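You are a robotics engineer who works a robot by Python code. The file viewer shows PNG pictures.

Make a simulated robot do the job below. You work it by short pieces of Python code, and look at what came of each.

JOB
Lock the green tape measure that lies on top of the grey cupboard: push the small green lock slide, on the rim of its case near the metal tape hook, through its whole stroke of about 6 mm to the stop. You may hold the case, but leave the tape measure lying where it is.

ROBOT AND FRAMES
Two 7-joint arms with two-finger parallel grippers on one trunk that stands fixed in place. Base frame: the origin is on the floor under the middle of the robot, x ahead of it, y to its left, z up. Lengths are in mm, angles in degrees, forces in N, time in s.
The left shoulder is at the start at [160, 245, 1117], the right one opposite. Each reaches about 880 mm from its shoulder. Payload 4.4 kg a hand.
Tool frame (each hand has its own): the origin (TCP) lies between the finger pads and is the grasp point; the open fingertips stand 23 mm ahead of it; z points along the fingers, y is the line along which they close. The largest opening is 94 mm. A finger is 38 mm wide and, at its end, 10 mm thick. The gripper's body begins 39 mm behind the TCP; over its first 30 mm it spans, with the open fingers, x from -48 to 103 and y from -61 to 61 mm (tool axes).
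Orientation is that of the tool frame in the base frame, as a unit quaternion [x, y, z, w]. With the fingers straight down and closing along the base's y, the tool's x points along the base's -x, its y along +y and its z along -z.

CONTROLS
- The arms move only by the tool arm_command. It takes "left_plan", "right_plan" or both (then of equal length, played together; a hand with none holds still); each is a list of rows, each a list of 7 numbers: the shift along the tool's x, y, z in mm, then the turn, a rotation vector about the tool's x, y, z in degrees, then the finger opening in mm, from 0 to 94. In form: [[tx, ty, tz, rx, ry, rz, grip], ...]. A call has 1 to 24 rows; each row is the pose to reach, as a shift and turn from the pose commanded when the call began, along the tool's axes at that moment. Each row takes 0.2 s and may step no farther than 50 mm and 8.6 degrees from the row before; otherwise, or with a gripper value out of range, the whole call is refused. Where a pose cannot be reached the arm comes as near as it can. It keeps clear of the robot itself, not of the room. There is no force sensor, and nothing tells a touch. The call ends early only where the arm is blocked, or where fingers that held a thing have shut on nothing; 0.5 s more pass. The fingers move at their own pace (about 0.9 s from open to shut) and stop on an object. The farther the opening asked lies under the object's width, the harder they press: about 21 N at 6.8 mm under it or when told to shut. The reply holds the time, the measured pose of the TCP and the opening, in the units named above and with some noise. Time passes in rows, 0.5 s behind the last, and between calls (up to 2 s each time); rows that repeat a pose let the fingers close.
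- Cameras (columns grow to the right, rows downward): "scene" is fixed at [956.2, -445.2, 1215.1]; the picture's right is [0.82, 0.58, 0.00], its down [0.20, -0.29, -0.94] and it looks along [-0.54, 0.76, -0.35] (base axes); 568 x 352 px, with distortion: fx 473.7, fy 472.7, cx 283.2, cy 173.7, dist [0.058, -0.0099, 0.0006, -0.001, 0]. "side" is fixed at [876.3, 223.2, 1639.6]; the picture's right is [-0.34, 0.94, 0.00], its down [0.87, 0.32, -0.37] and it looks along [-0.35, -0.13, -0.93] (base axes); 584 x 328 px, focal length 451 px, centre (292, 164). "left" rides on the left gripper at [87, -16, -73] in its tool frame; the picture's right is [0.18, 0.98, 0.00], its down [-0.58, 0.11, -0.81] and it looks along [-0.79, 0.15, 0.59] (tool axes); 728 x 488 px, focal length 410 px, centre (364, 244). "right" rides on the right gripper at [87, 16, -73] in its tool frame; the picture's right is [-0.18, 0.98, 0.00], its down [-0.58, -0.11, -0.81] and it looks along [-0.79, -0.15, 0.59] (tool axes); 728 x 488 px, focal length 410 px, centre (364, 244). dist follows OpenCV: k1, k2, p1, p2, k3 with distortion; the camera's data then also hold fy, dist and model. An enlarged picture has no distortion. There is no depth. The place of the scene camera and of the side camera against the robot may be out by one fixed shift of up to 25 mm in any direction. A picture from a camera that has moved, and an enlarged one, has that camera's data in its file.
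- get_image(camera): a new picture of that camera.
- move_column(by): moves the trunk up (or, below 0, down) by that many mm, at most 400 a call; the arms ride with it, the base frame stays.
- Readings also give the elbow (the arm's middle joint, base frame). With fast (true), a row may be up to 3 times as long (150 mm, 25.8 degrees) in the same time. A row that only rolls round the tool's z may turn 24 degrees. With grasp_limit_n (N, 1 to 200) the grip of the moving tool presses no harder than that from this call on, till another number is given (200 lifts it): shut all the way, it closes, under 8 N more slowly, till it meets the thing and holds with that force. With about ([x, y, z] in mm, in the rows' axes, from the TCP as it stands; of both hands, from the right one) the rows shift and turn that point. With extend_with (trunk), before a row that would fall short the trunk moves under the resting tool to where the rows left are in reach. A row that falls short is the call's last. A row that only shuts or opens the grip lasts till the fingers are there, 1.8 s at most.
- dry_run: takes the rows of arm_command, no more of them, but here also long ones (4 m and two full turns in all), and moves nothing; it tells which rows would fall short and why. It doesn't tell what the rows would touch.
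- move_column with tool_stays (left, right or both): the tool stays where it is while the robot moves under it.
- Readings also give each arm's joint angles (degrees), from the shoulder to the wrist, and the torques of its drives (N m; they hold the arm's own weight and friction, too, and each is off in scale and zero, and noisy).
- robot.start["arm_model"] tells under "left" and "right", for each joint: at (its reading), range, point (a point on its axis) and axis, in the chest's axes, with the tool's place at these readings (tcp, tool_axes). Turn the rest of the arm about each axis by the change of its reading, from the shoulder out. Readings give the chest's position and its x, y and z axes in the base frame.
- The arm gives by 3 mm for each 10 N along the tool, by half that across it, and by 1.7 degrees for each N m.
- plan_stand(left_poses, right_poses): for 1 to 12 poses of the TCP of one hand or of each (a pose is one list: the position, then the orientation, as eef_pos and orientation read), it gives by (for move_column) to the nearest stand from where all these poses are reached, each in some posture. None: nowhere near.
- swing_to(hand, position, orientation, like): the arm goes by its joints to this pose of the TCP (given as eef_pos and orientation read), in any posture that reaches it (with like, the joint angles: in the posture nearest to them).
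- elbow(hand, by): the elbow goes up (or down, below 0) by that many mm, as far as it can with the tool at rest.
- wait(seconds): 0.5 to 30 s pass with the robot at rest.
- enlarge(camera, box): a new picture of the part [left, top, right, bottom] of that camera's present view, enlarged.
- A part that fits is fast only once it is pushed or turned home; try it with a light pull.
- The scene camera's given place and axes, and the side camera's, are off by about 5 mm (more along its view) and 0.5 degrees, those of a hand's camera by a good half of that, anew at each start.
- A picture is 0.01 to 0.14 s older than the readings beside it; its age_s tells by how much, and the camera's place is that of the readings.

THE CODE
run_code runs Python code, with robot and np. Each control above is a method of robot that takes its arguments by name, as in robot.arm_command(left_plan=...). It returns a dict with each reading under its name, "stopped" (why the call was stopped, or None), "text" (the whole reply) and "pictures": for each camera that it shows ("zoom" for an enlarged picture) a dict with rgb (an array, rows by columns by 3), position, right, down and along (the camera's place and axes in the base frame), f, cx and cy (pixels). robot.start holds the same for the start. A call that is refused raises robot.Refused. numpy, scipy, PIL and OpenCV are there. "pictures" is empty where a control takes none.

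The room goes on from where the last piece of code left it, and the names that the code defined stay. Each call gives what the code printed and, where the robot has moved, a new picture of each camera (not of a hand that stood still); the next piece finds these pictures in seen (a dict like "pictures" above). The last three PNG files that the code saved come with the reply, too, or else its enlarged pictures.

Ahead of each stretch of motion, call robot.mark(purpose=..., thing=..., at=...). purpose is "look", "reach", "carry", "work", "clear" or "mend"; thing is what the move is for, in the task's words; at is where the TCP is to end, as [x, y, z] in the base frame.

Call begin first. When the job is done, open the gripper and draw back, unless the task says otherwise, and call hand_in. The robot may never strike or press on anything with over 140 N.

Request:
begin()

```text
The code runs in /workdir/runs/start0.
t: 0.0
left_eef_pos: [485.5, 411.3, 1071.1]
left_orientation: [0.0, 1.0, -0.001, 0.0]
left_gripper_width: 94.2
left_joint angles: [12.6, 94.2, 31.0, 126.2, 103.7, -103.2, 42.7]
left_joint torques: [6.37, 12.39, 6.4, -2.85, 0.03, 0.15, 0.24]
left_elbow: [219.7, 617.2, 1142.8]
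right_eef_pos: [518.8, -106.3, 1056.7]
right_orientation: [0.0, 1.0, 0.0, 0.0]
right_gripper_width: 94.0
right_joint angles: [92.2, 54.6, -42.4, 128.6, -82.9, 111.2, -86.7]
right_joint torques: [21.94, 7.1, 6.99, -0.91, 0.02, 0.04, -0.12]
right_elbow: [506.6, -429.0, 1089.8]
trunk travel left (down, up): [-135.0, 254.0]
chest position: [137.4, -0.2, 1126.0]
chest axes: [[0.9107, 0.0, -0.4131], [0.0, 1.0, 0.0], [0.4131, 0.0, 0.9107]]
at 0 s; pictures: scene, right, left, side
```

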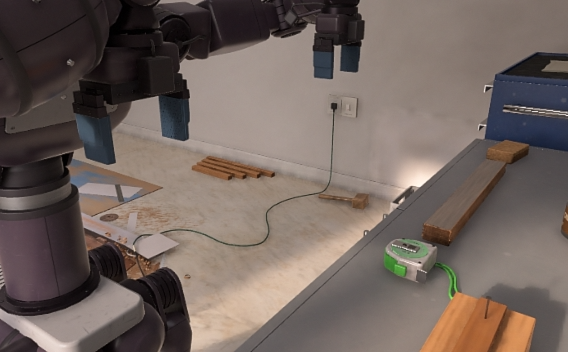

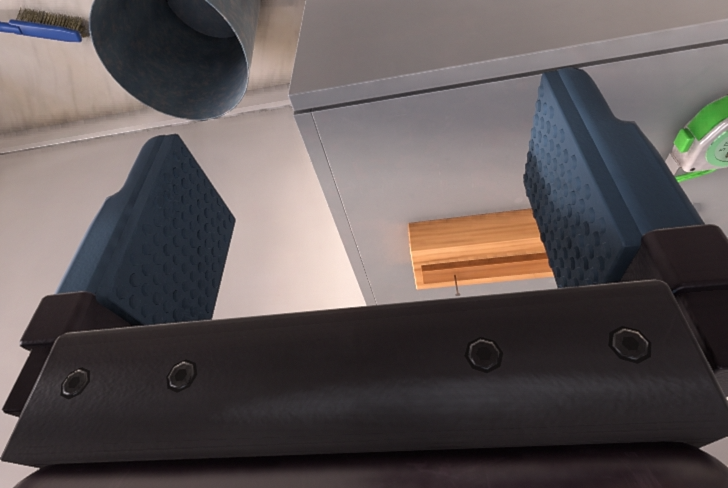

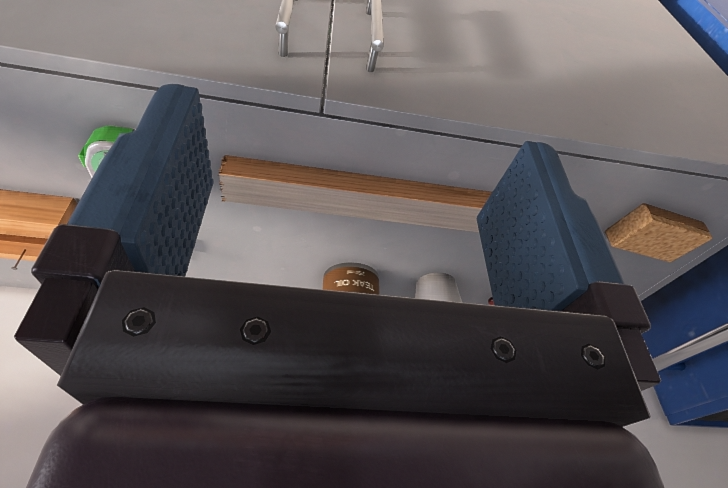

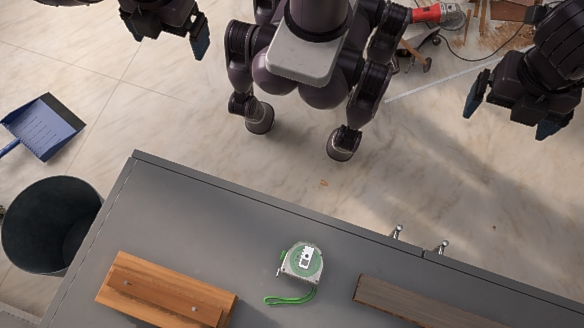

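```python
print(robot.start.keys())
print(robot.start['arm_model'])
for k,p in robot.start['pictures'].items():
    print(k,{a:b for a,b in p.items() if a!='rgb'})
z1=robot.enlarge(camera='scene',box=[370,225,465,295])
z2=robot.enlarge(camera='side',box=[250,230,347,315])
z3=robot.enlarge(camera='right',box=[610,80,728,200])
for z in (z1,z2,z3):
    print(z['text'],z['pictures']['zoom']['rgb'].shape,{a:b for a,b in z['pictures']['zoom'].items() if a!='rgb'})
```

```text
dict_keys(['stopped', 'text', 't', 'left_eef_pos', 'left_orientation', 'left_gripper_width', 'left_joint angles', 'left_joint torques', 'left_elbow', 'right_eef_pos', 'right_orientation', 'right_gripper_width', 'right_joint angles', 'right_joint torques', 'right_elbow', 'trunk travel left (down, up)', 'chest position', 'chest axes', 'pictures', 'arm_model'])
{'left': {'at': [12.64, 94.16, 30.98, 126.23, 103.65, -103.2, 42.73], 'range': [[-66.0, 170.0], [-23.0, 147.0], [-147.0, 147.0], [2.0, 144.0], [-164.0, 164.0], [-115.0, 115.0], [-172.0, 172.0]], 'point': [[20.0, 170.8, 0.0], [24.8, 244.6, 0.5], [30.3, 356.5, 9.2], [66.3, 614.6, 51.2], [142.8, 565.4, 121.6], [273.7, 410.2, 239.9], [296.4, 410.1, 189.8]], 'axis': [[0.0, -0.9553, -0.2955], [0.9758, -0.0647, 0.2091], [-0.0493, -0.9957, -0.0778], [0.6851, 0.0229, -0.7281], [-0.5572, 0.6604, -0.5034], [-0.6178, -0.7348, -0.2802], [-0.4131, 0.0, 0.9107]], 'slides': [False, False, False, False, False, False, False], 'tcp': [340.6, 410.1, 92.4], 'tool_axes': [[-0.9107, -0.0003, -0.4131], [-0.0003, 1.0, -0.0001], [0.4131, 0.0, -0.9107]]}, 'right': {'at': [92.23, 54.64, -42.4, 128.64, -82.93, 111.25, -86.75], 'range': [[-66.0, 170.0], [-23.0, 147.0], [-147.0, 147.0], [2.0, 144.0], [-164.0, 164.0], [-115.0, 115.0], [-172.0, 172.0]], 'point': [[20.0, -170.8, 0.0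], [41.8, -238.1, 21.7], [130.9, -302.3, 45.2], [350.9, -428.9, 117.8], [356.2, -325.6, 168.2], [309.7, -107.0, 240.7], [332.4, -107.0, 190.6]], 'axis': [[0.0, -0.9553, 0.2955], [0.0389, -0.2953, -0.9546], [0.7932, -0.5719, 0.2092], [-0.475, -0.3661, 0.8002], [-0.1977, 0.9305, 0.3083], [-0.9095, -0.0568, -0.4119], [0.4125, 0.0, -0.9109]], 'slides': [False, False, False, False, False, False, False], 'tcp': [376.6, -107.0, 93.1], 'tool_axes': [[-0.9109, 0.0, -0.4125], [0.0, 1.0, 0.0], [0.4125, 0.0, -0.9109]]}}
scene {'position': array([ 956.2, -445.2, 1215.1]), 'right': array([0.8166, 0.5772, 0.    ]), 'down': array([ 0.2032, -0.2875, -0.936 ]), 'along': array([-0.5402,  0.7643, -0.3521]), 'f': 473.7, 'cx': 283.2, 'cy': 173.7, 'fy': 472.7, 'dist': array([ 0.058 , -0.0099,  0.0006, -0.001 ,  0.    ]), 'model': 'radial', 'age_s': 0.027}
right {'position': array([ 431.1,  -90.1, 1129.9]), 'right': array([ 0.1854,  0.9827, -0.0011]), 'down': array([ 0.5824, -0.109 ,  0.8056]), 'along': array([ 0.7915, -0.15  , -0.5925]), 'f': 409.7, 'cx': 364.0, 'cy': 244.0, 'age_s': 0.046}
left {'position': array([ 398.7,  393.2, 1142.7]), 'right': array([-0.1837,  0.983 ,  0.0012]), 'down': array([0.5823, 0.1079, 0.8058]), 'along': array([ 0.792 ,  0.1488, -0.5922]), 'f': 409.7, 'cx': 364.0, 'cy': 244.0, 'age_s': 0.052}
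side {'position': array([ 876.3,  223.2, 1639.6]), 'right': array([-0.3408,  0.9401,  0.    ]), 'down': array([ 0.8722,  0.3162, -0.3731]), 'along': array([-0.3508, -0.1272, -0.9278]), 'f': 450.6, 'cx': 292.0, 'cy': 164.0, 'age_s': 0.046}
5.02 times; it has an f, cx and cy of its own (351, 568, 3) {'position': array([ 956.2, -445.2, 1215.1]), 'right': array([0.8166, 0.5772, 0.    ]), 'down': array([ 0.2032, -0.2875, -0.936 ]), 'along': array([-0.5402,  0.7643, -0.3521]), 'f': 2377.7, 'cx': -385.6, 'cy': -255.8, 'age_s': 0.027}
3.86 times; it has an f, cx and cy of its own (328, 584, 3) {'position': array([ 876.3,  223.2, 1639.6]), 'right': array([-0.3408,  0.9401,  0.    ]), 'down': array([ 0.8722,  0.3162, -0.3731]), 'along': array([-0.3508, -0.1272, -0.9278]), 'f': 1738.7, 'cx': 266.9, 'cy': -254.7, 'age_s': 0.046}
4.07 times; it has an f, cx and cy of its own (488, 728, 3) {'position': array([ 431.1,  -90.1, 1129.9]), 'right': array([ 0.1854,  0.9827, -0.0011]), 'down': array([ 0.5824, -0.109 ,  0.8056]), 'along': array([ 0.7915, -0.15  , -0.5925]), 'f': 1666.3, 'cx': -752.3, 'cy': 666.9, 'age_s': 0.046}
at 0 s; pictures: 002_zoom.png, 003_zoom.png, 004_zoom.png
```

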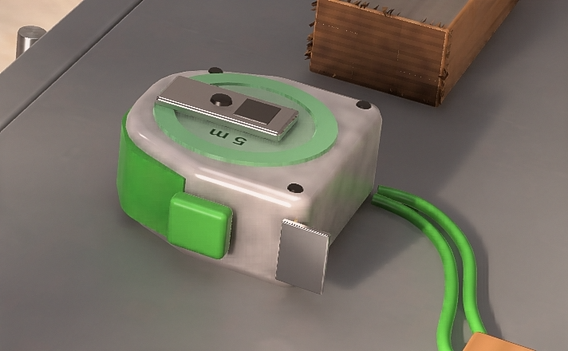

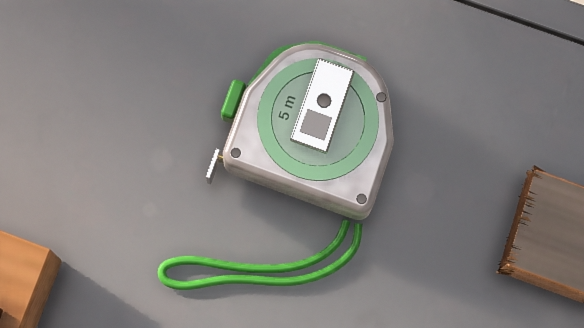

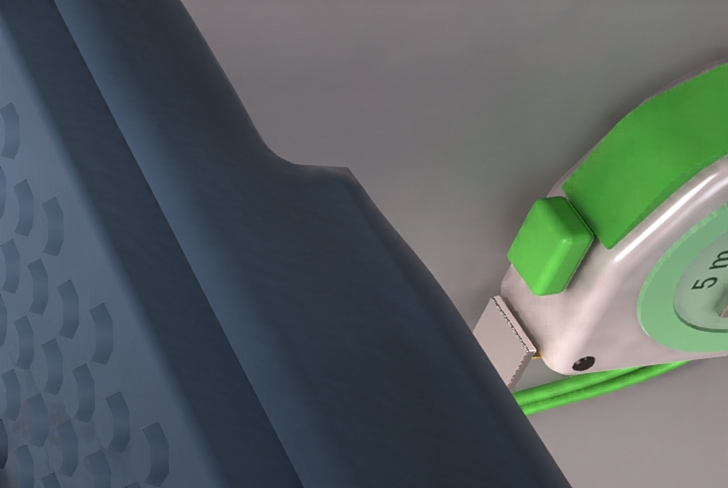

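```python
from PIL import Image
import cv2
def ray(p,u,v):
    if 'dist' in p:
        K=np.array([[p['f'],0,p['cx']],[0,p['fy'],p['cy']],[0,0,1]])
        x,y=cv2.undistortPoints(np.array([[[u,v]]],float),K,np.array(p['dist']))[0,0]
    else:
        x=(u-p['cx'])/p['f'];y=(v-p['cy'])/p['f']
    d=np.array(p['along'])+x*np.array(p['right'])+y*np.array(p['down'])
    return np.array(p['position'],float),d/np.linalg.norm(d)
def proj(p,X):
    d=np.array(X,float)-p['position']
    z=d@p['along']
    return np.array([p['cx']+p['f']*(d@p['right'])/z,p['cy']+p['f']*(d@p['down'])/z])
def tri(*obs):
    A=np.zeros((3,3));b=np.zeros(3);rs=[]
    for p,u,v in obs:
        o,d=ray(p,u,v);M=np.eye(3)-np.outer(d,d);A+=M;b+=M@o;rs.append((o,M))
    X=np.linalg.solve(A,b)
    return X.round(1),[round(float(np.linalg.norm(M@(X-o))),1) for o,M in rs]
def onz(p,u,v,z):
    o,d=ray(p,u,v);return (o+d*(z-o[2])/d[2]).round(1)
Zsc=z1['pictures']['zoom'];Zsi=z2['pictures']['zoom'];Zr=z3['pictures']['zoom']
print('screw hook',tri((Zsc,295,188),(Zsi,236,153)),tri((Zsc,295,188),(Zsi,236,153),(Zr,583,364)),tri((Zsi,236,153),(Zr,583,364)),tri((Zsc,295,188),(Zr,583,364)))
print('screw strap',tri((Zsc,364,104),(Zsi,361.5,198.5)))
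print('screw top',tri((Zsc,215,70),(Zsi,381,97)))
print('clip screw',tri((Zsc,221,99),(Zsi,324,100)))
a=robot.enlarge(camera='side',box=[270,235,335,290])['pictures']['zoom']
b=robot.enlarge(camera='scene',box=[378,232,442,288])['pictures']['zoom']
c=robot.enlarge(camera='left',box=[60,110,160,190])['pictures']['zoom']
def save(p,name,s=2):
    im=Image.fromarray(p['rgb']);im.resize((im.width*s,im.height*s),Image.LANCZOS).save(name)
save(a,'a.png');save(b,'b.png');save(c,'c.png',1)
```

```text
screw hook (array([767.3, 168.8, 845.8]), [0.6, 0.6]) (array([764.8, 170.7, 839.8]), [4.5, 2.7, 4.4]) (array([764. , 169.6, 835.7]), [2.1, 2.1]) (array([764.6, 174.1, 838.2]), [4.0, 4.0])
screw strap (array([767.3, 228.3, 846.8]), [0.9, 0.9])
screw top (array([721.2, 222.1, 847. ]), [0.4, 0.4])
clip screw (array([732.2, 198.3, 850.8]), [0.6, 0.6])
at 0 s; pictures: a.png, b.png, c.png
```

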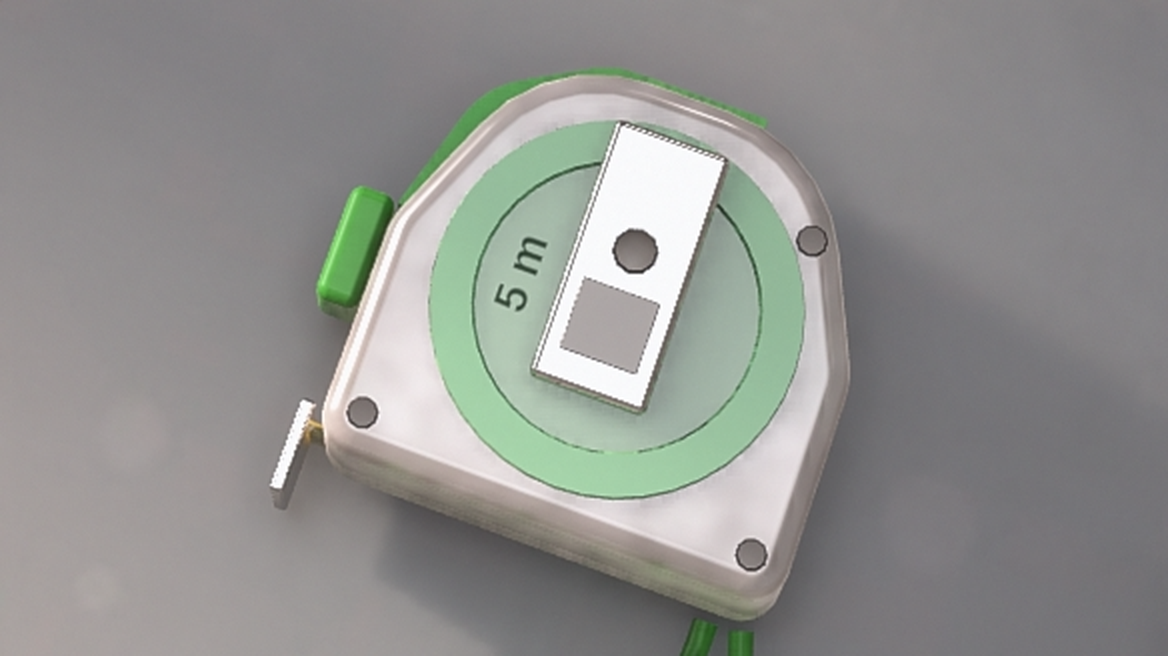

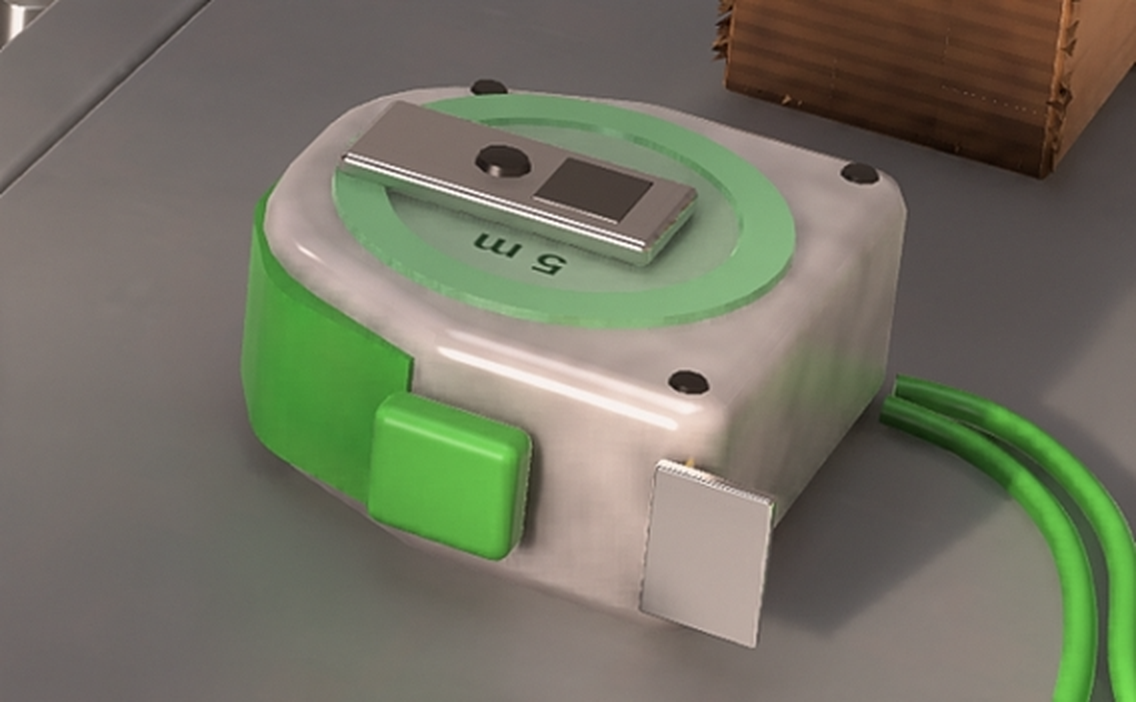

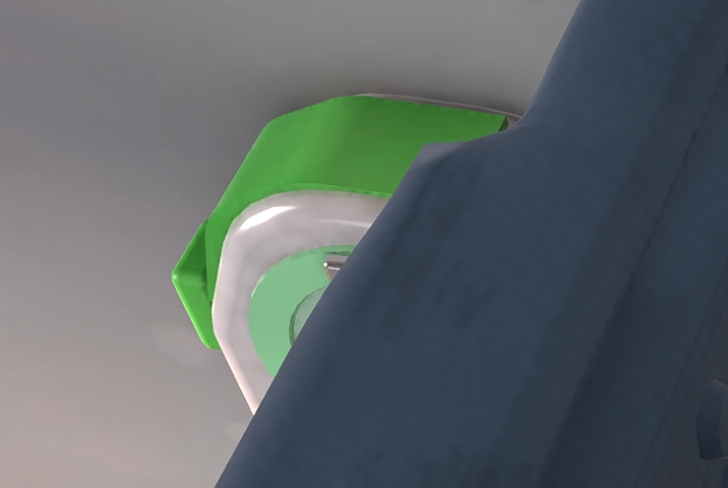

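```python
A0,B0,C0=a,b,c
def h(u,v): return ((u+.5)/2-.5,(v+.5)/2-.5)
for n,(u,v),z in [('scr hook',(362,411),846),('scr strap',(751,554),846),('scr top',(812,241),846),('corner hook',(324,430),841),('front top',(398,207),841),('o1',(490,115),841),('o2',(550,80),841),('o3',(620,75),841),('o4',(765,128),841),('o5',(815,185),841),('o6',(833,230),841),('o7',(850,375),841),('o8',(783,580),841),('rub1',(500,88),838),('rub2',(620,68),838),('rub3',(767,118),838),('sl1',(355,185),836),('sl2',(394,197),836),('sl3',(316,298),836),('sl4',(354,311),836),('hook1',(301,400),838),('hook2',(270,487),838)]:
    print(n,onz(A0,*h(u,v),z))
print('slide top outer +x',tri((A0,*h(321,296)),(B0,*h(512,447))))
print('slide top outer -x',tri((A0,*h(358,190)),(B0,*h(380,408))))
print('hook top',tri((A0,*h(303,401)),(B0,*h(657,465))),tri((A0,*h(272,487)),(B0,*h(772,503))))
print('plank corner bottom',tri((Zsc,439,105),(Zsi,499,273)),tri((Zsc,446,33),(Zsi,503,262)))
r=robot.enlarge(camera='scene',box=[60,80,200,175])['pictures']['zoom'];F1=r;save(r,'a.png')
r=robot.enlarge(camera='scene',box=[295,25,385,85])['pictures']['zoom'];F2=r;save(r,'b.png')
r=robot.enlarge(camera='side',box=[450,60,584,150])['pictures']['zoom'];F3=r;save(r,'c.png')
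```

```text
scr hook [766.4 168.3 846. ]
scr strap [766.3 228.  846. ]
scr top [720.7 222.  846. ]
corner hook [770.2 163.7 841. ]
front top [735.9 162.6 841. ]
o1 [718.3 170.8 841. ]
o2 [710.3 177.5 841. ]
o3 [706.  187.1 841. ]
o4 [706.2 210.  841. ]
o5 [711.7 219.8 841. ]
o6 [717.1 224.4 841. ]
o7 [736.4 233.5 841. ]
o8 [767.5 233.6 841. ]
rub1 [713.4 170.6 838. ]
rub2 [704.4 186.6 838. ]
rub3 [704.  209.8 838. ]
sl1 [734.1 155.  836. ]
sl2 [733.8 161.1 836. ]
sl3 [751.8 155.4 836. ]
sl4 [751.7 161.4 836. ]
hook1 [766.9 158.7 838. ]
hook2 [780.1 158.9 838. ]
slide top outer +x (array([751.8, 156.2, 837.7]), [0.2, 0.2])
slide top outer -x (array([735.3, 155.9, 837.4]), [0.4, 0.4])
hook top (array([767.7, 159.3, 839.5]), [0.6, 0.6]) (array([781.1, 159.5, 839.3]), [0.9, 0.9])
plank corner bottom (array([773. , 297.9, 816.4]), [0.7, 0.7]) (array([772. , 295.7, 844.6]), [1.3, 1.3])
at 0 s; pictures: a.png, b.png, c.png
```

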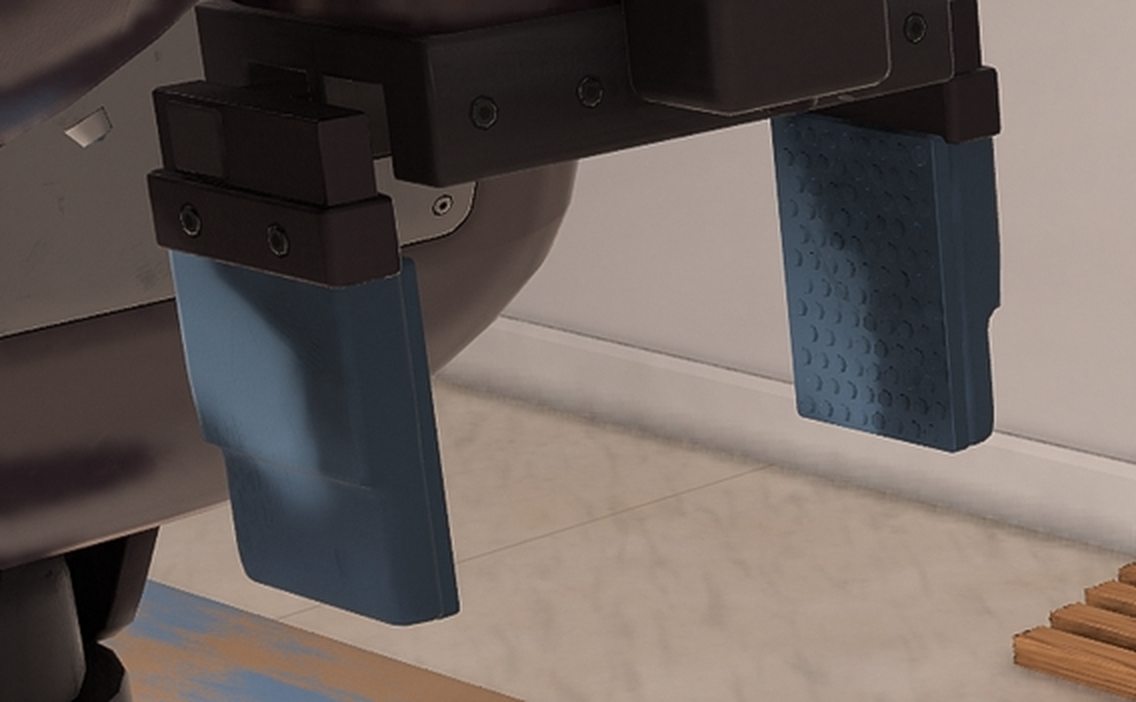

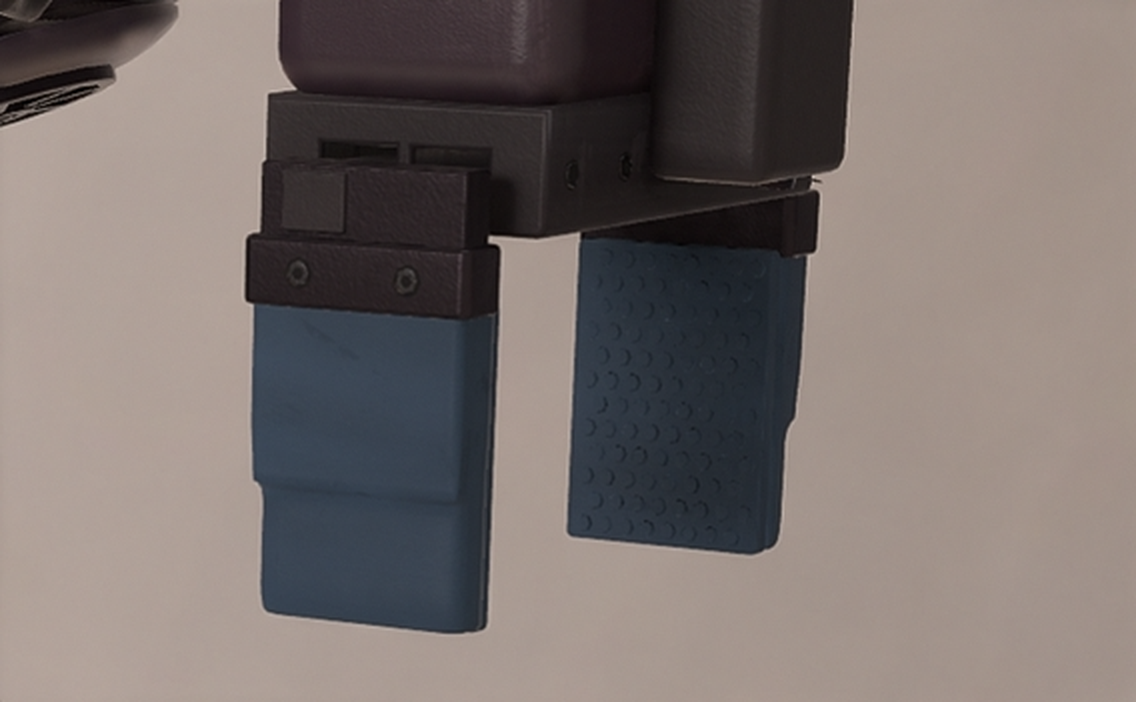

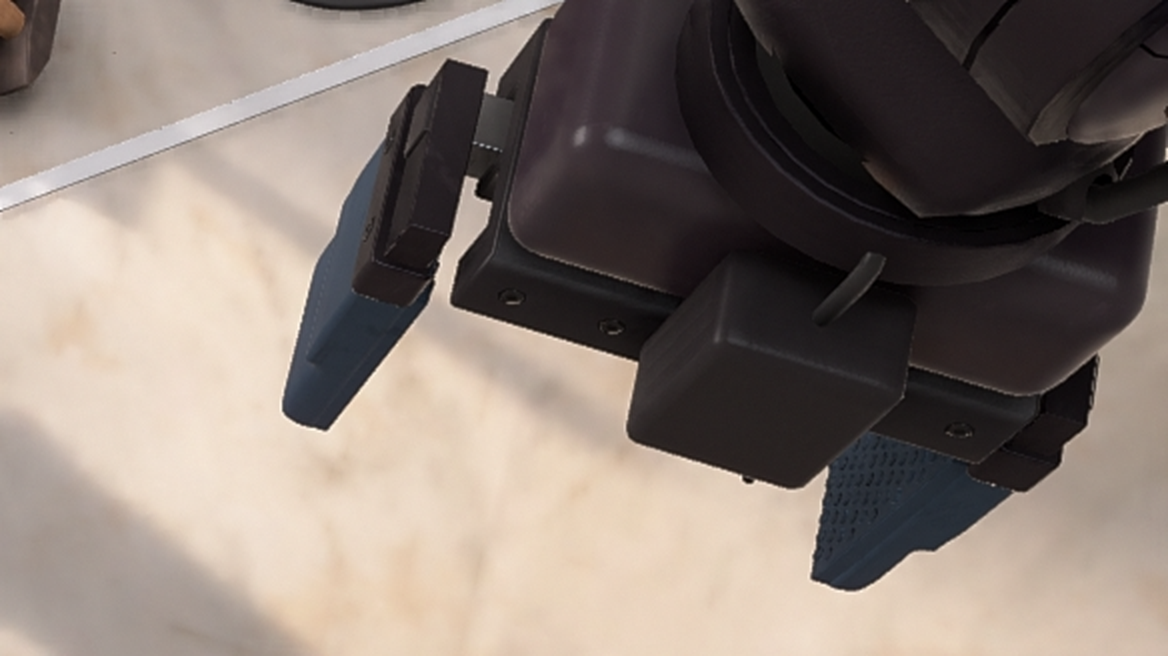

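```python
print(tri((F2,*h(760,555)),(F3,*h(811,579))),[504.5,458.3,1048.1])
print(tri((F2,*h(487,629)),(F3,*h(327,431))),[504.5,364.3,1048.1])
def off(p,uv,X):
    o,d=ray(p,*uv);X=np.array(X);return ((o+d*((X-o)@d))-X).round(1)
print(off(F1,h(798,418),[499.8,-59.3,1033.7]),off(F1,h(956,453),[537.8,-59.3,1033.7]),off(F1,h(460,611),[537.8,-153.3,1033.7]))
print(off(F2,h(567,536),[466.5,458.3,1048.1]),off(F2,h(760,555),[504.5,458.3,1048.1]))
r=robot.enlarge(camera='side',box=[110,0,230,68])['pictures']['zoom'];F4=r;save(r,'a.png')
r=robot.enlarge(camera='left',box=[190,130,310,215])['pictures']['zoom'];F5=r;save(r,'b.png',1)
r=robot.enlarge(camera='right',box=[395,195,560,305])['pictures']['zoom'];F6=r;save(r,'c.png',1)
```

```text
(array([ 507.4,  452.4, 1065.5]), [0.5, 0.5]) [504.5, 458.3, 1048.1]
(array([ 506.4,  358.2, 1064.8]), [1.0, 1.0]) [504.5, 364.3, 1048.1]
[-4.5  0.3 13.2] [-4.5  0.9 13.4] [-6.1 -1.6 12.7]
[-2.2  1.5 16.3] [-1.6  1.9 16.2]
at 0 s; pictures: a.png, b.png, c.png
```

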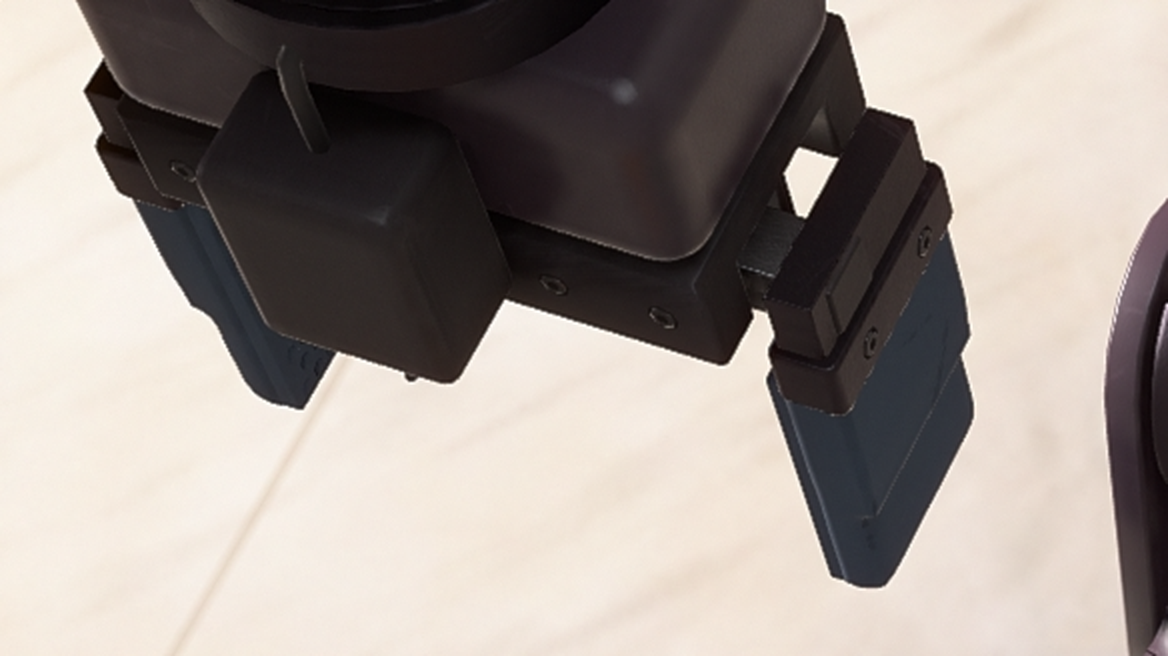

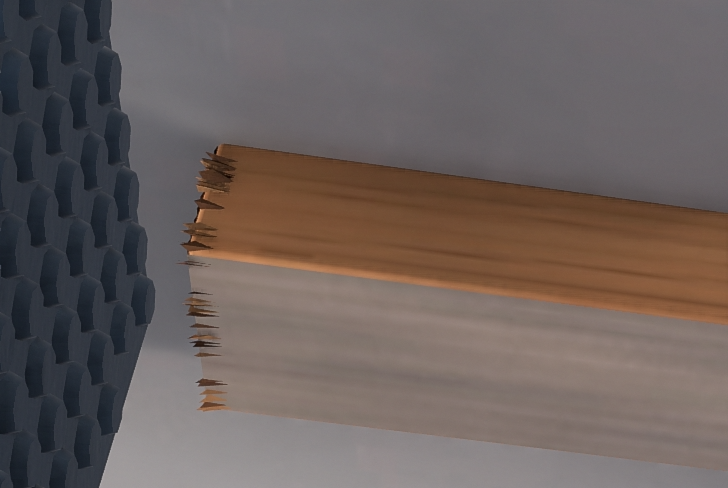

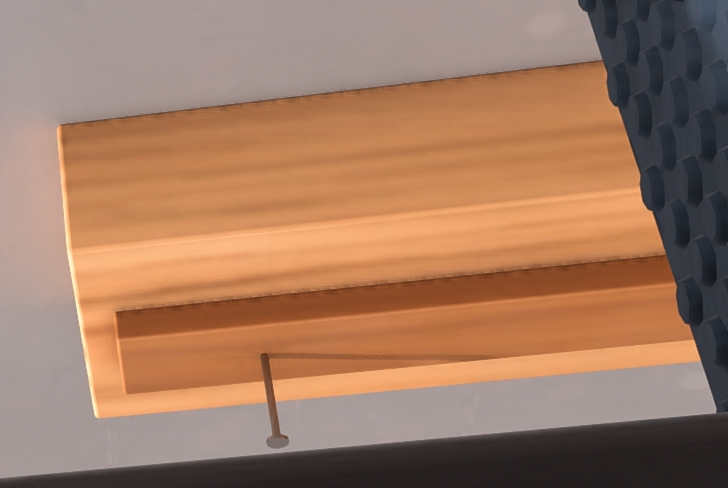

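```python
r=robot.enlarge(camera='side',box=[85,238,245,328])['pictures']['zoom'];F7=r;save(r,'a.png')
r=robot.enlarge(camera='scene',box=[410,275,545,352])['pictures']['zoom'];F8=r;save(r,'b.png')
r=robot.enlarge(camera='side',box=[325,260,425,316])['pictures']['zoom'];F9=r;save(r,'c.png')
```

```text
at 0 s; pictures: a.png, b.png, c.png
```

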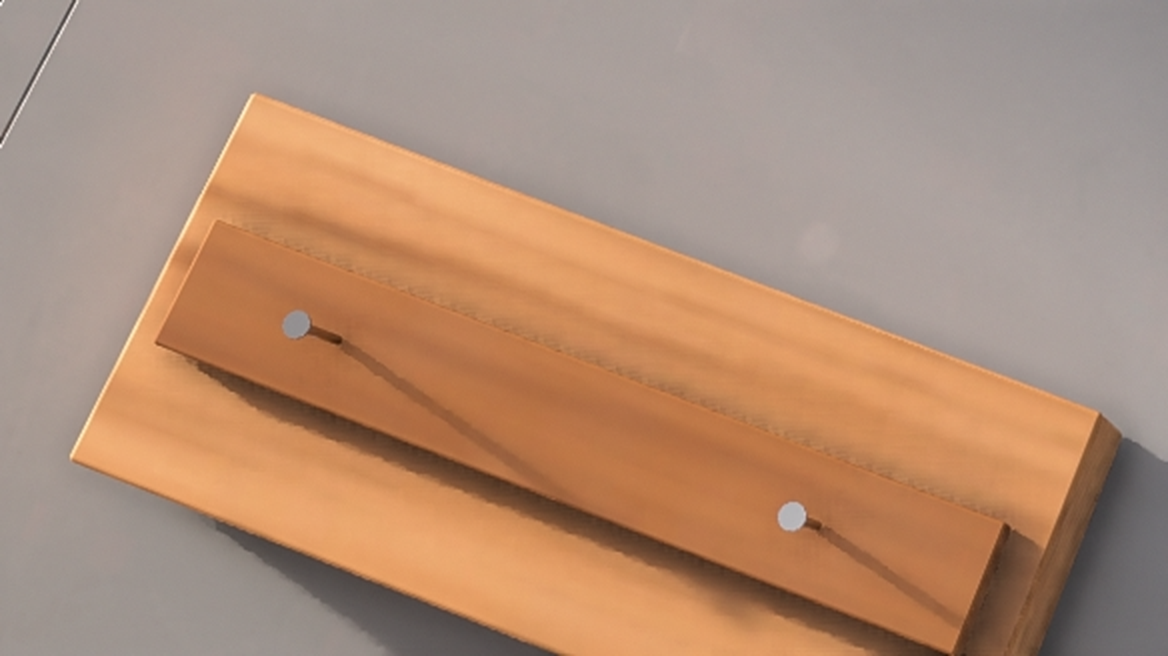

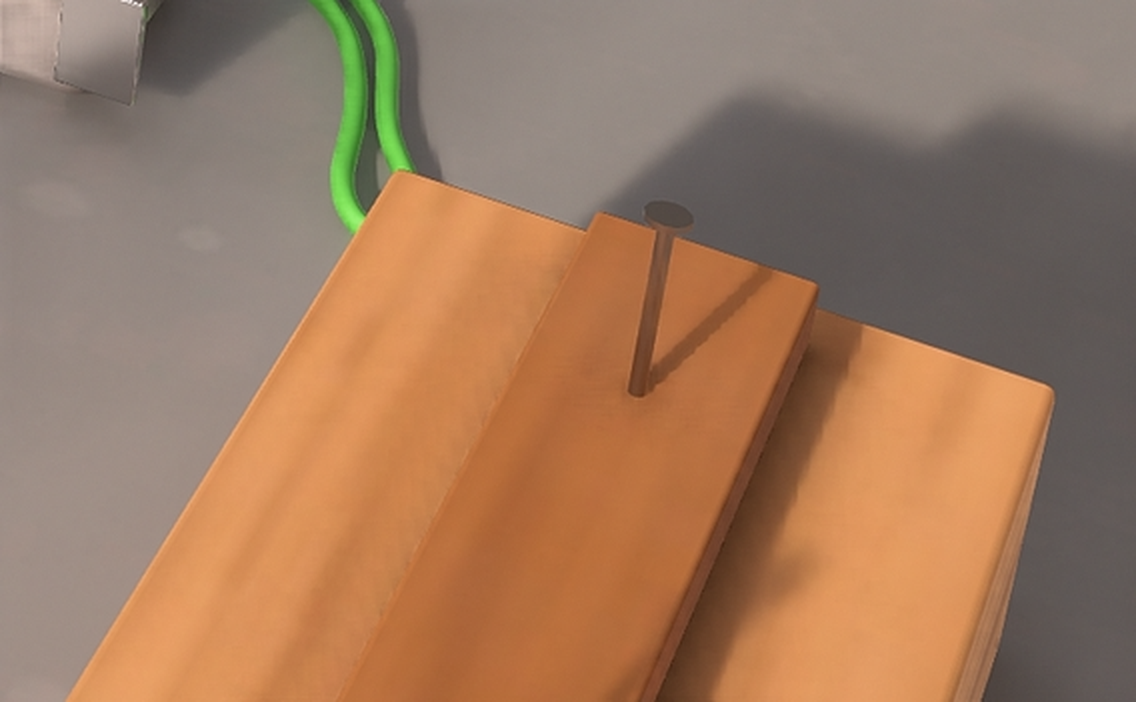

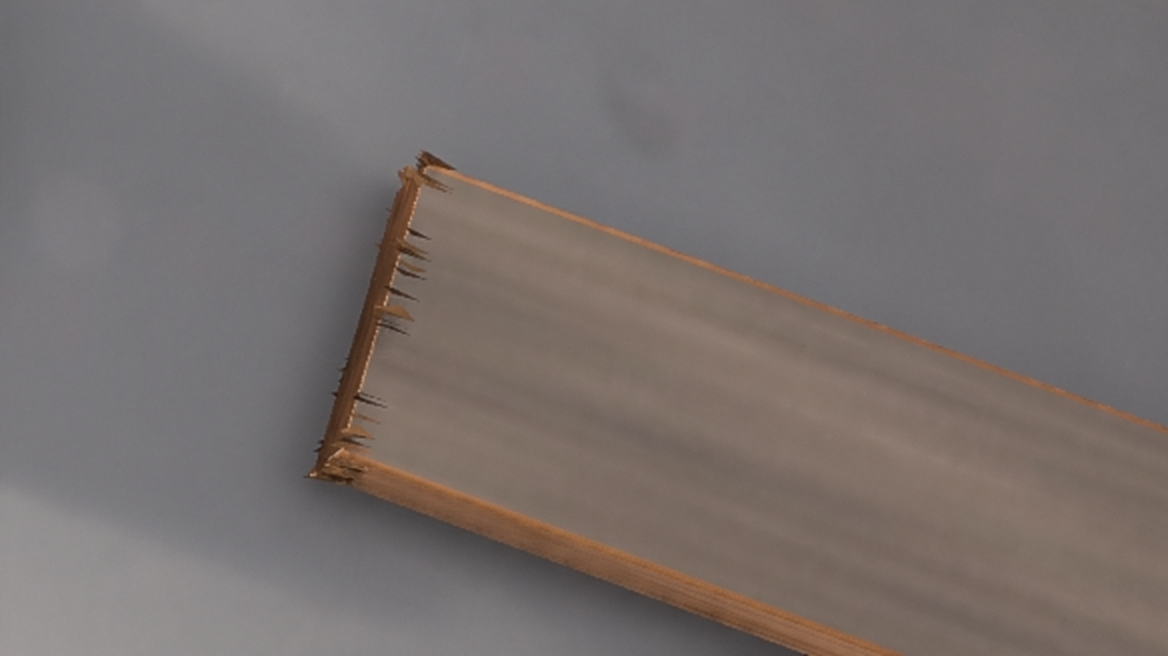

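```python
G1=robot.enlarge(camera='right',box=[80,110,290,250])['pictures']['zoom'];save(G1,'a.png',1)
G2=robot.enlarge(camera='right',box=[460,55,670,195])['pictures']['zoom'];save(G2,'b.png',1)
G3=robot.enlarge(camera='left',box=[80,70,290,210])['pictures']['zoom']
G4=robot.enlarge(camera='left',box=[420,120,630,260])['pictures']['zoom']
Image.fromarray(np.hstack([G3['rgb'],G4['rgb']])).save('c.png')
from scipy.spatial.transform import Rotation as Ro
S=robot.start
for hand,ps in (('right',(G1,G2)),('left',(G3,G4))):
    R=Ro.from_quat(S[hand+'_orientation']);P=np.array(S[hand+'_eef_pos'])
    for p,sy in zip(ps,(-1,1)):
        print(hand,sy,[proj(p,P+R.apply([sx*19,sy*47,23])).round(0) for sx in (1,-1)], p['position'])
```

```text
right -1 [array([406., 106.]), array([587., 386.])] [ 431.1  -90.1 1129.9]
right 1 [array([241., 113.]), array([188., 462.])] [ 431.1  -90.1 1129.9]
left -1 [array([431.,  68.]), array([481., 419.])] [ 398.7  393.2 1142.7]
left 1 [array([417.,  77.]), array([228., 358.])] [ 398.7  393.2 1142.7]
at 0 s; pictures: a.png, b.png, c.png
```

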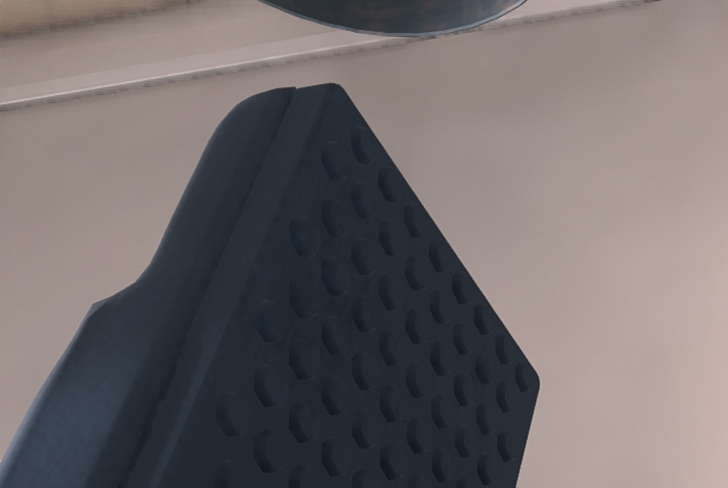

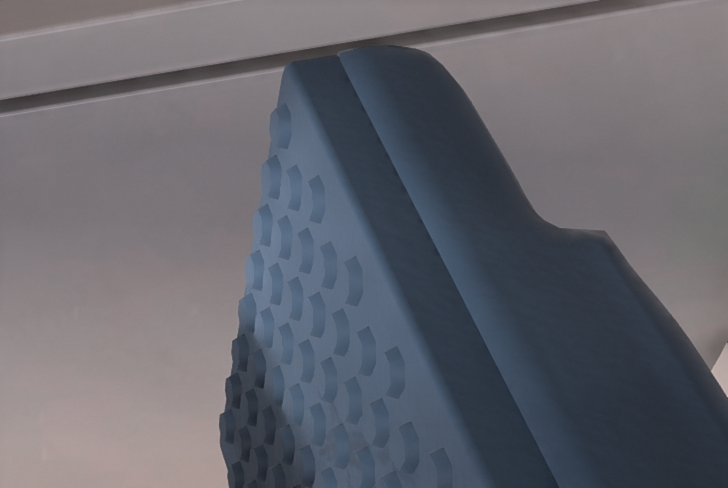

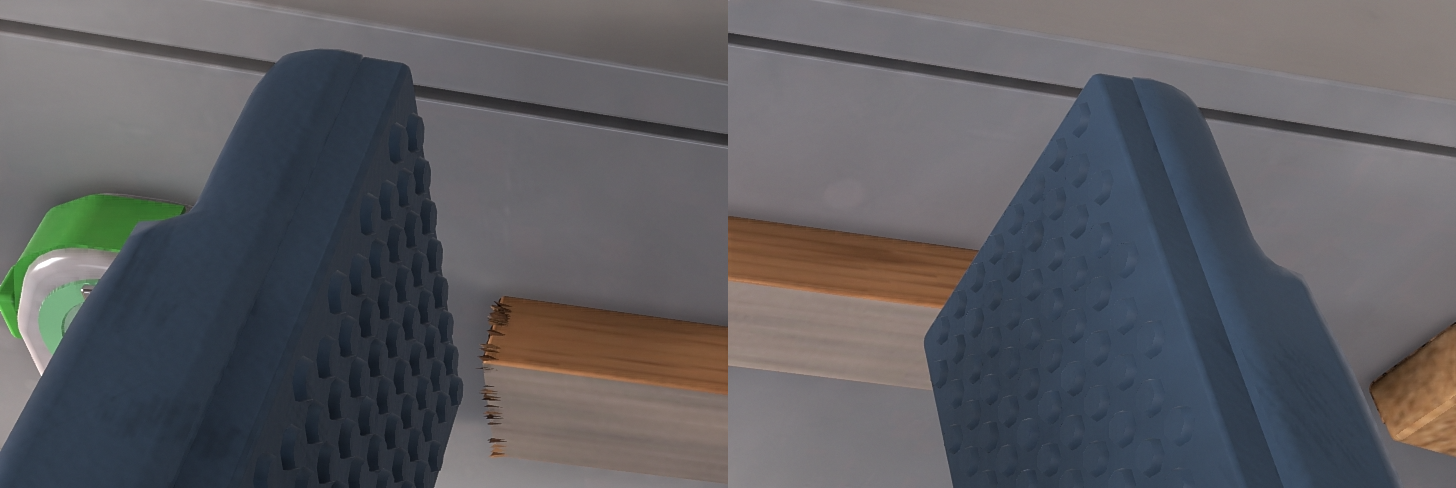

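```python
from scipy.optimize import least_squares
def pose(r,hand): return np.array(r[hand+'_eef_pos'],float),Ro.from_quat(r[hand+'_orientation'])
PR0=pose(S,'right');PL0=pose(S,'left')
# obs: (cam, pic, uv, target, campose) ; target: name or ('tip',pose,sx,sy,width)
OBS=[]
def add(cam,p,uv,t,cp=None,s=1): OBS.append((cam,p,np.array(uv,float),t,cp,s))
tp=lambda P,sx,sy,w=94:('tip',P,sx,sy,w)
add('scene',F1,h(797,419),tp(PR0,1,1));add('scene',F1,h(954,454),tp(PR0,-1,1));add('scene',F1,h(461,612),tp(PR0,-1,-1))
add('scene',F2,h(567,537),tp(PL0,1,1));add('scene',F2,h(755,555),tp(PL0,-1,1));add('scene',F2,h(487,630),tp(PL0,-1,-1))
add('side',F3,h(811,579),tp(PL0,-1,1));add('side',F3,h(327,432),tp(PL0,-1,-1))
add('side',F4,h(303,410),tp(PR0,-1,-1));add('side',F4,h(831,578),tp(PR0,-1,1))
add('right',G1,(339,81),tp(PR0,1,-1),PR0,2);add('right',G1,(542,381),tp(PR0,-1,-1),PR0,2);add('right',G2,(286,62),tp(PR0,1,1),PR0,2)
add('left',G3,(409,64),tp(PL0,1,-1),PL0,2);add('left',G4,(1094-728,72),tp(PL0,1,1),PL0,2);add('left',G4,(923-728,341),tp(PL0,-1,1),PL0,2)
add('scene',B0,h(688,381),'s1');add('side',A0,h(362,411),'s1');add('right',Zr,(583.5,364),'s1',PR0)
add('scene',B0,h(860,171),'s2');add('side',A0,h(751,554),'s2')
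add('scene',B0,h(488,86),'s3');add('side',A0,h(812,241),'s3')
add('scene',B0,h(502,157),'s4');add('side',A0,h(635,250),'s4')
add('side',F7,h(296,324),'nail1');add('right',F6,(277.5,442),'nail1',PR0)
add('side',F7,h(792,516),'nail2');add('scene',F8,h(668,214),'nail2')
add('side',F7,h(69,459),'w1');add('right',F6,(95,417),'w1',PR0)
add('side',F7,h(252,93),'w2');add('right',F6,(69,251),'w2',PR0,2)
add('side',F7,h(1100,411),'w3');add('scene',F8,h(398,169),'w3')
add('side',F7,h(1007,522),'w4');add('scene',F8,h(598,211),'w4')
add('side',F9,h(338,450),'p1',None,2);add('left',F5,(203,410),'p1',PL0,2);add('scene',Zsc,(446,32),'p1',None,2)
add('side',F9,h(424,163),'p2',None,2);add('left',F5,(189,253),'p2',PL0,2)
add('scene',Zsc,(310,69),'p3',None,2);add('left',F5,(219,144),'p3',PL0,2)
add('scene',B0,h(412,360),'rub');add('right',Zr,(609,249),'rub',PR0)
def camfix(cam,p,x,cp=None):
    i={'scene':0,'side':1,'right':2,'left':3}[cam]
    dp=x[3+6*i:6+6*i];dr=np.radians(x[6+6*i:9+6*i])
    if i<2: dp=dp+x[:3]
    else: dp=cp[1].apply(dp);dr=cp[1].apply(dr)
    Q=Ro.from_rotvec(dr);q=dict(p);q['position']=p['position']+dp
    for k in('right','down','along'):q[k]=Q.apply(np.array(p[k]))
    return q
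def solve():
    names=sorted({o[3] for o in OBS if isinstance(o[3],str)})
    x0=np.zeros(30+3*len(names))
    for j,n in enumerate(names): x0[30+3*j:33+3*j]=tri(*[(o[1],*o[2]) for o in OBS if o[3]==n])[0]
    sig=np.array([15]*3+([4]*3+[.4]*3)*2+([2.5]*3+[.25]*3)*2+[1.5,1.5,1])
    def f(x):
        r=[x[:30]/sig]
        for cam,p,uv,t,cp,s in OBS:
            if isinstance(t,str): j=names.index(t);X=x[30+3*j:33+3*j];e=0.1
            else: X=t[1][0]+t[1][1].apply([t[2]*(19+x[27]),t[3]*(t[4]/2+x[28]),23+x[29]]);e=.5 if cp is None else .15
            q=camfix(cam,p,x,cp)
            r.append((proj(q,X)-uv)/np.hypot(s,e*q['f']/np.linalg.norm(X-q['position'])))
        return np.concatenate(r)
    so=least_squares(f,x0);sd=np.sqrt(np.diag(np.linalg.inv(so.jac.T@so.jac)))
    print('cost',so.cost,'n',len(so.fun),'max',np.abs(so.fun).max());print(so.x[:30].round(2).reshape(-1,3))
    PT={n:so.x[30+3*j:33+3*j] for j,n in enumerate(names)}
    for j,n in enumerate(names):print(n,PT[n].round(1),sd[30+3*j:33+3*j].round(1))
    return so.x,PT
np.set_printoptions(suppress=True,linewidth=150)
X,PT=solve()
```

```text
cost 16.567311486793695 n 122 max 2.894186691571857
[[ -1.29   4.88 -11.09]
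 [ -1.93   1.32  -2.99]
 [ -0.16  -0.1   -0.1 ]
 [  1.84  -0.98   2.2 ]
 [ -0.04  -0.08   0.03]
 [ -7.24  -0.48   4.43]
 [ -0.12   0.2   -0.1 ]
 [  3.63   2.07  -4.45]
 [  0.01  -0.22  -0.16]
 [ -0.17   0.87  -0.05]]
nail1 [881.2 -59.1 882.7] [0.9 0.6 1.5]
nail2 [880.7  61.4 882.3] [0.8 0.7 1.5]
p1 [772.  300.4 829.1] [0.8 0.7 1.4]
p2 [728.1 301.3 828.8] [0.8 0.6 1.5]
p3 [727.5 301.4 800. ] [0.9 0.8 1.4]
rub [735.9 165.8 826.4] [0.7 0.6 1.2]
s1 [767.3 171.1 831.8] [0.7 0.5 1.3]
s2 [767.2 231.3 831.9] [0.7 0.5 1.3]
s3 [721.2 225.2 832.1] [0.7 0.5 1.2]
s4 [732.2 201.1 836.4] [0.7 0.5 1.2]
w1 [ 926.3 -109.1  843.6] [1.1 0.7 1.7]
w2 [ 836.8 -109.1  843.9] [1.  0.7 1.6]
w3 [835.9 110.3 843.8] [0.8 0.6 1.4]
w4 [865.7 101.2 853.7] [0.8 0.7 1.5]
at 0 s; pictures: none, as the robot has not moved
```

```python
A1=camfix('side',A0,X);B1=camfix('scene',B0,X)
for n,(u,v),z in [('corner hook',(324,430),827),('front top',(398,207),827),('o7',(850,375),827),('o8',(783,580),827),('base a',(400,501),803),('base b',(700,609),803),('rub1',(500,88),825),('rub2',(620,68),825),('rub3',(767,118),825),('sl1',(355,185),822),('sl2',(394,197),822),('sl3',(316,298),822),('sl4',(354,311),822)]:
    print(n,onz(A1,*h(u,v),z))
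def ony(p,u,v,y):
    o,d=ray(p,u,v);return (o+d*(y-o[1])/d[1]).round(1)
print('slide face',[ony(B1,*h(*q),159.3) for q in [(376,412),(515,452),(503,560),(369,516)]])
print('hook top',tri((A1,*h(303,401)),(B1,*h(657,465))),tri((A1,*h(272,487)),(B1,*h(772,503))))
print('strap',tri((A1,*h(706,622)),(B1,*h(884,410))))
L0=camfix('left',S['pictures']['left'],X,PL0)
print('tin',onz(L0,350,263,800),'cup',onz(L0,436,273,800),'edge',onz(L0,330,99,800),'cork',onz(L0,645,204,800))
def frame(xt,zt):
    zt=np.array(zt,float);zt/=np.linalg.norm(zt);xt=np.array(xt,float);xt-=zt*(xt@zt);xt/=np.linalg.norm(xt)
    return Ro.from_matrix(np.c_[xt,np.cross(zt,xt),zt])
th=np.radians(55)
RL=frame([0,-np.cos(th),np.sin(th)],[0,-np.sin(th),-np.cos(th)])
pL=np.array([738.5,210,834.])
print('left low corner',pL+RL.apply([-19,0,23]),'box',pL+RL.apply([-48,0,-39]),'up',pL+RL.apply([19,0,23]),'cam',pL+RL.apply([103,0,-39]))
R0=Ro.from_quat([0,1,0,0])
RR=Ro.from_euler('y',-8,degrees=True)*Ro.from_euler('x',18,degrees=True)*Ro.from_euler('z',88,degrees=True)*R0
W=62
corner=np.array([-19,-W/2,23.])
print(RR.as_matrix().round(2))
for sy in(1,-1):print(sy,RR.apply([-19,sy*W/2,23.]))
```

```text
corner hook [771.1 166.5 827. ]
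front top [736.7 165.4 827. ]
o7 [737.1 236.7 827. ]
o8 [768.5 236.9 827. ]
base a [773.9 179.2 803. ]
base b [773.5 226.8 803. ]
rub1 [714.2 173.6 825. ]
rub2 [705.2 189.6 825. ]
rub3 [704.8 212.9 825. ]
sl1 [734.9 157.8 822. ]
sl2 [734.6 164.  822. ]
sl3 [752.7 158.2 822. ]
sl4 [752.6 164.2 822. ]
slide face [array([734.4, 159.3, 821.8]), array([751.7, 159.3, 822.5]), array([751.6, 159.3, 807.7]), array([734.8, 159.3, 807.6])]
hook top (array([767.8, 162. , 825.2]), [0.2, 0.2]) (array([781.2, 162.1, 825. ]), [0.1, 0.1])
strap (array([774.8, 228.3, 801.6]), [0.0, 0.0])
tin [915.4 472.3 800. ] cup [918.5 611.5 800. ] edge [634.8 407.4 800. ] cork [711.9 818.5 800. ]
left low corner [738.5        202.05745527 805.24385312] box [738.5        269.47859867 817.05018289] up [738.5        180.26155069 836.37163081] cam [738.5        182.86855678 940.74214158]
[[ 0.01 -0.99  0.13]
 [-0.95  0.03  0.31]
 [-0.31 -0.13 -0.94]]
1 [-27.841819    26.19539009 -19.73916546]
-1 [ 33.61045699  24.13752367 -11.77782375]
at 0 s; pictures: none, as the robot has not moved
```

```python
from scipy.spatial.transform import Slerp
th=np.radians(58)
RL=frame([0,-np.cos(th),np.sin(th)],[0,-np.sin(th),-np.cos(th)])
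pL=np.array([739,210,834.])
RR=Ro.from_euler('y',-8,degrees=True)*Ro.from_euler('x',13,degrees=True)*Ro.from_euler('z',88,degrees=True)*R0
corner=np.array([-19,W/2,23.])
pR=np.array([729,163,815.5])-RR.apply(corner)
print(pR,'low',pR+RR.apply([19,W/2+10,23]),'box',pR+RR.apply([-48,0,-39]),'cam',pR+RR.apply([103,40,-39]))
print(robot.plan_stand(left_poses=[list(pL)+list(RL.as_quat())],right_poses=[list(pR)+list(RR.as_quat()),list(pR+[18,0,0])+list(RR.as_quat())])['text'])
CMD={'left':(PL0[0].copy(),R0),'right':(PR0[0].copy(),R0)}
def rows(hand,poses):
    p0,Rr=CMD[hand]
    return [[*map(float,Rr.inv().apply(p-p0)),*map(float,(Rr.inv()*R).as_rotvec(degrees=True)),float(g)] for p,R,g in poses]
def path(hand,p1,R1,g0,g1,n,via=(),ease=True):
    p0,Rr=CMD[hand];ctrl=[p0,*[np.array(v,float) for v in via],np.array(p1,float)]
    sl=Slerp([0,1],Ro.concatenate([Rr,R1]));out=[]
    for i in range(1,n+1):
        t=i/n;s=(0.35*t+0.65*(3*t*t-2*t**3)) if ease else t;s=min(s,1)
        c=ctrl
        while len(c)>1:c=[(1-s)*u+s*v for u,v in zip(c,c[1:])]
        out.append((c[0],sl(s),g0+(g1-g0)*min(1,s*1.3)))
    return out
preL=pL+np.array([0,35,55])
pl=path('left',preL,RL,94,94,21,via=[[690,330,1020]])
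print(robot.dry_run(left_plan=rows('left',pl+[(pL,RL,94)]))['text'])
preR=pR+np.array([-4,-15,50])
pr=path('right',preR,RR,94,W,21,via=[[700,50,1020]])
print(robot.dry_run(right_plan=rows('right',pr+[(pR,RR,W),(pR+[18,0,0],RR,W)]))['text'])
print(robot.dry_run(left_plan=rows('left',pl+[(pL,RL,94),(pL,RL,69)]),right_plan=rows('right',pr+[(pR,RR,W),(pR+[18,0,0],RR,W)])))
```

```text
[756.53237581 138.27021639 837.44096818] low [718.9680976  126.33654306 805.54249732] box [751.40078383 176.2383975  885.99077752] cam [711.27644601  30.55834626 846.38825001]
by: -100.0
every row is in reach
right hand would fall short: row 15, 16, 17, 18, 19, 20, 21, 22, 23 (row 15: joint 7 at its end (1 is at the shoulder); short by 9.0 mm and 3.0 degrees; another posture of the arm reaches the last pose; with extend_with the robot looks for a place from which the rows are in reach)
{'stopped': None, 'text': 'left hand would fall short: row 16, 17, 18, 19, 20, 21, 22, 23 (row 16: joint 1, 2, 5 at its end (1 is at the shoulder); short by 15.0 mm and 5.0 degrees; another posture of the arm reaches the last pose; with extend_with the robot looks for a place from which the rows are in reach)\nright hand would fall short: row 15, 16, 17, 18, 19, 20, 21, 22, 23 (row 15: joint 7 at its end (1 is at the shoulder); short by 9.0 mm and 3.0 degrees; another posture of the arm reaches the last pose; with extend_with the robot looks for a place from which the rows are in reach)', 'left hand would fall short': 'row 16, 17, 18, 19, 20, 21, 22, 23 (row 16: joint 1, 2, 5 at its end (1 is at the shoulder); short by 15.0 mm and 5.0 degrees; another posture of the arm reaches the last pose; with extend_with the robot looks for a place from which the rows are in reach)', 'right hand would fall short': 'row 15,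 16, 17, 18, 19, 20, 21, 22, 23 (row 15: joint 7 at its end (1 is at the shoulder); short by 9.0 mm and 3.0 degrees; another posture of the arm reaches the last pose; with extend_with the robot looks for a place from which the rows are in reach)', 'pictures': {}}
at 0 s; pictures: scene, side
```

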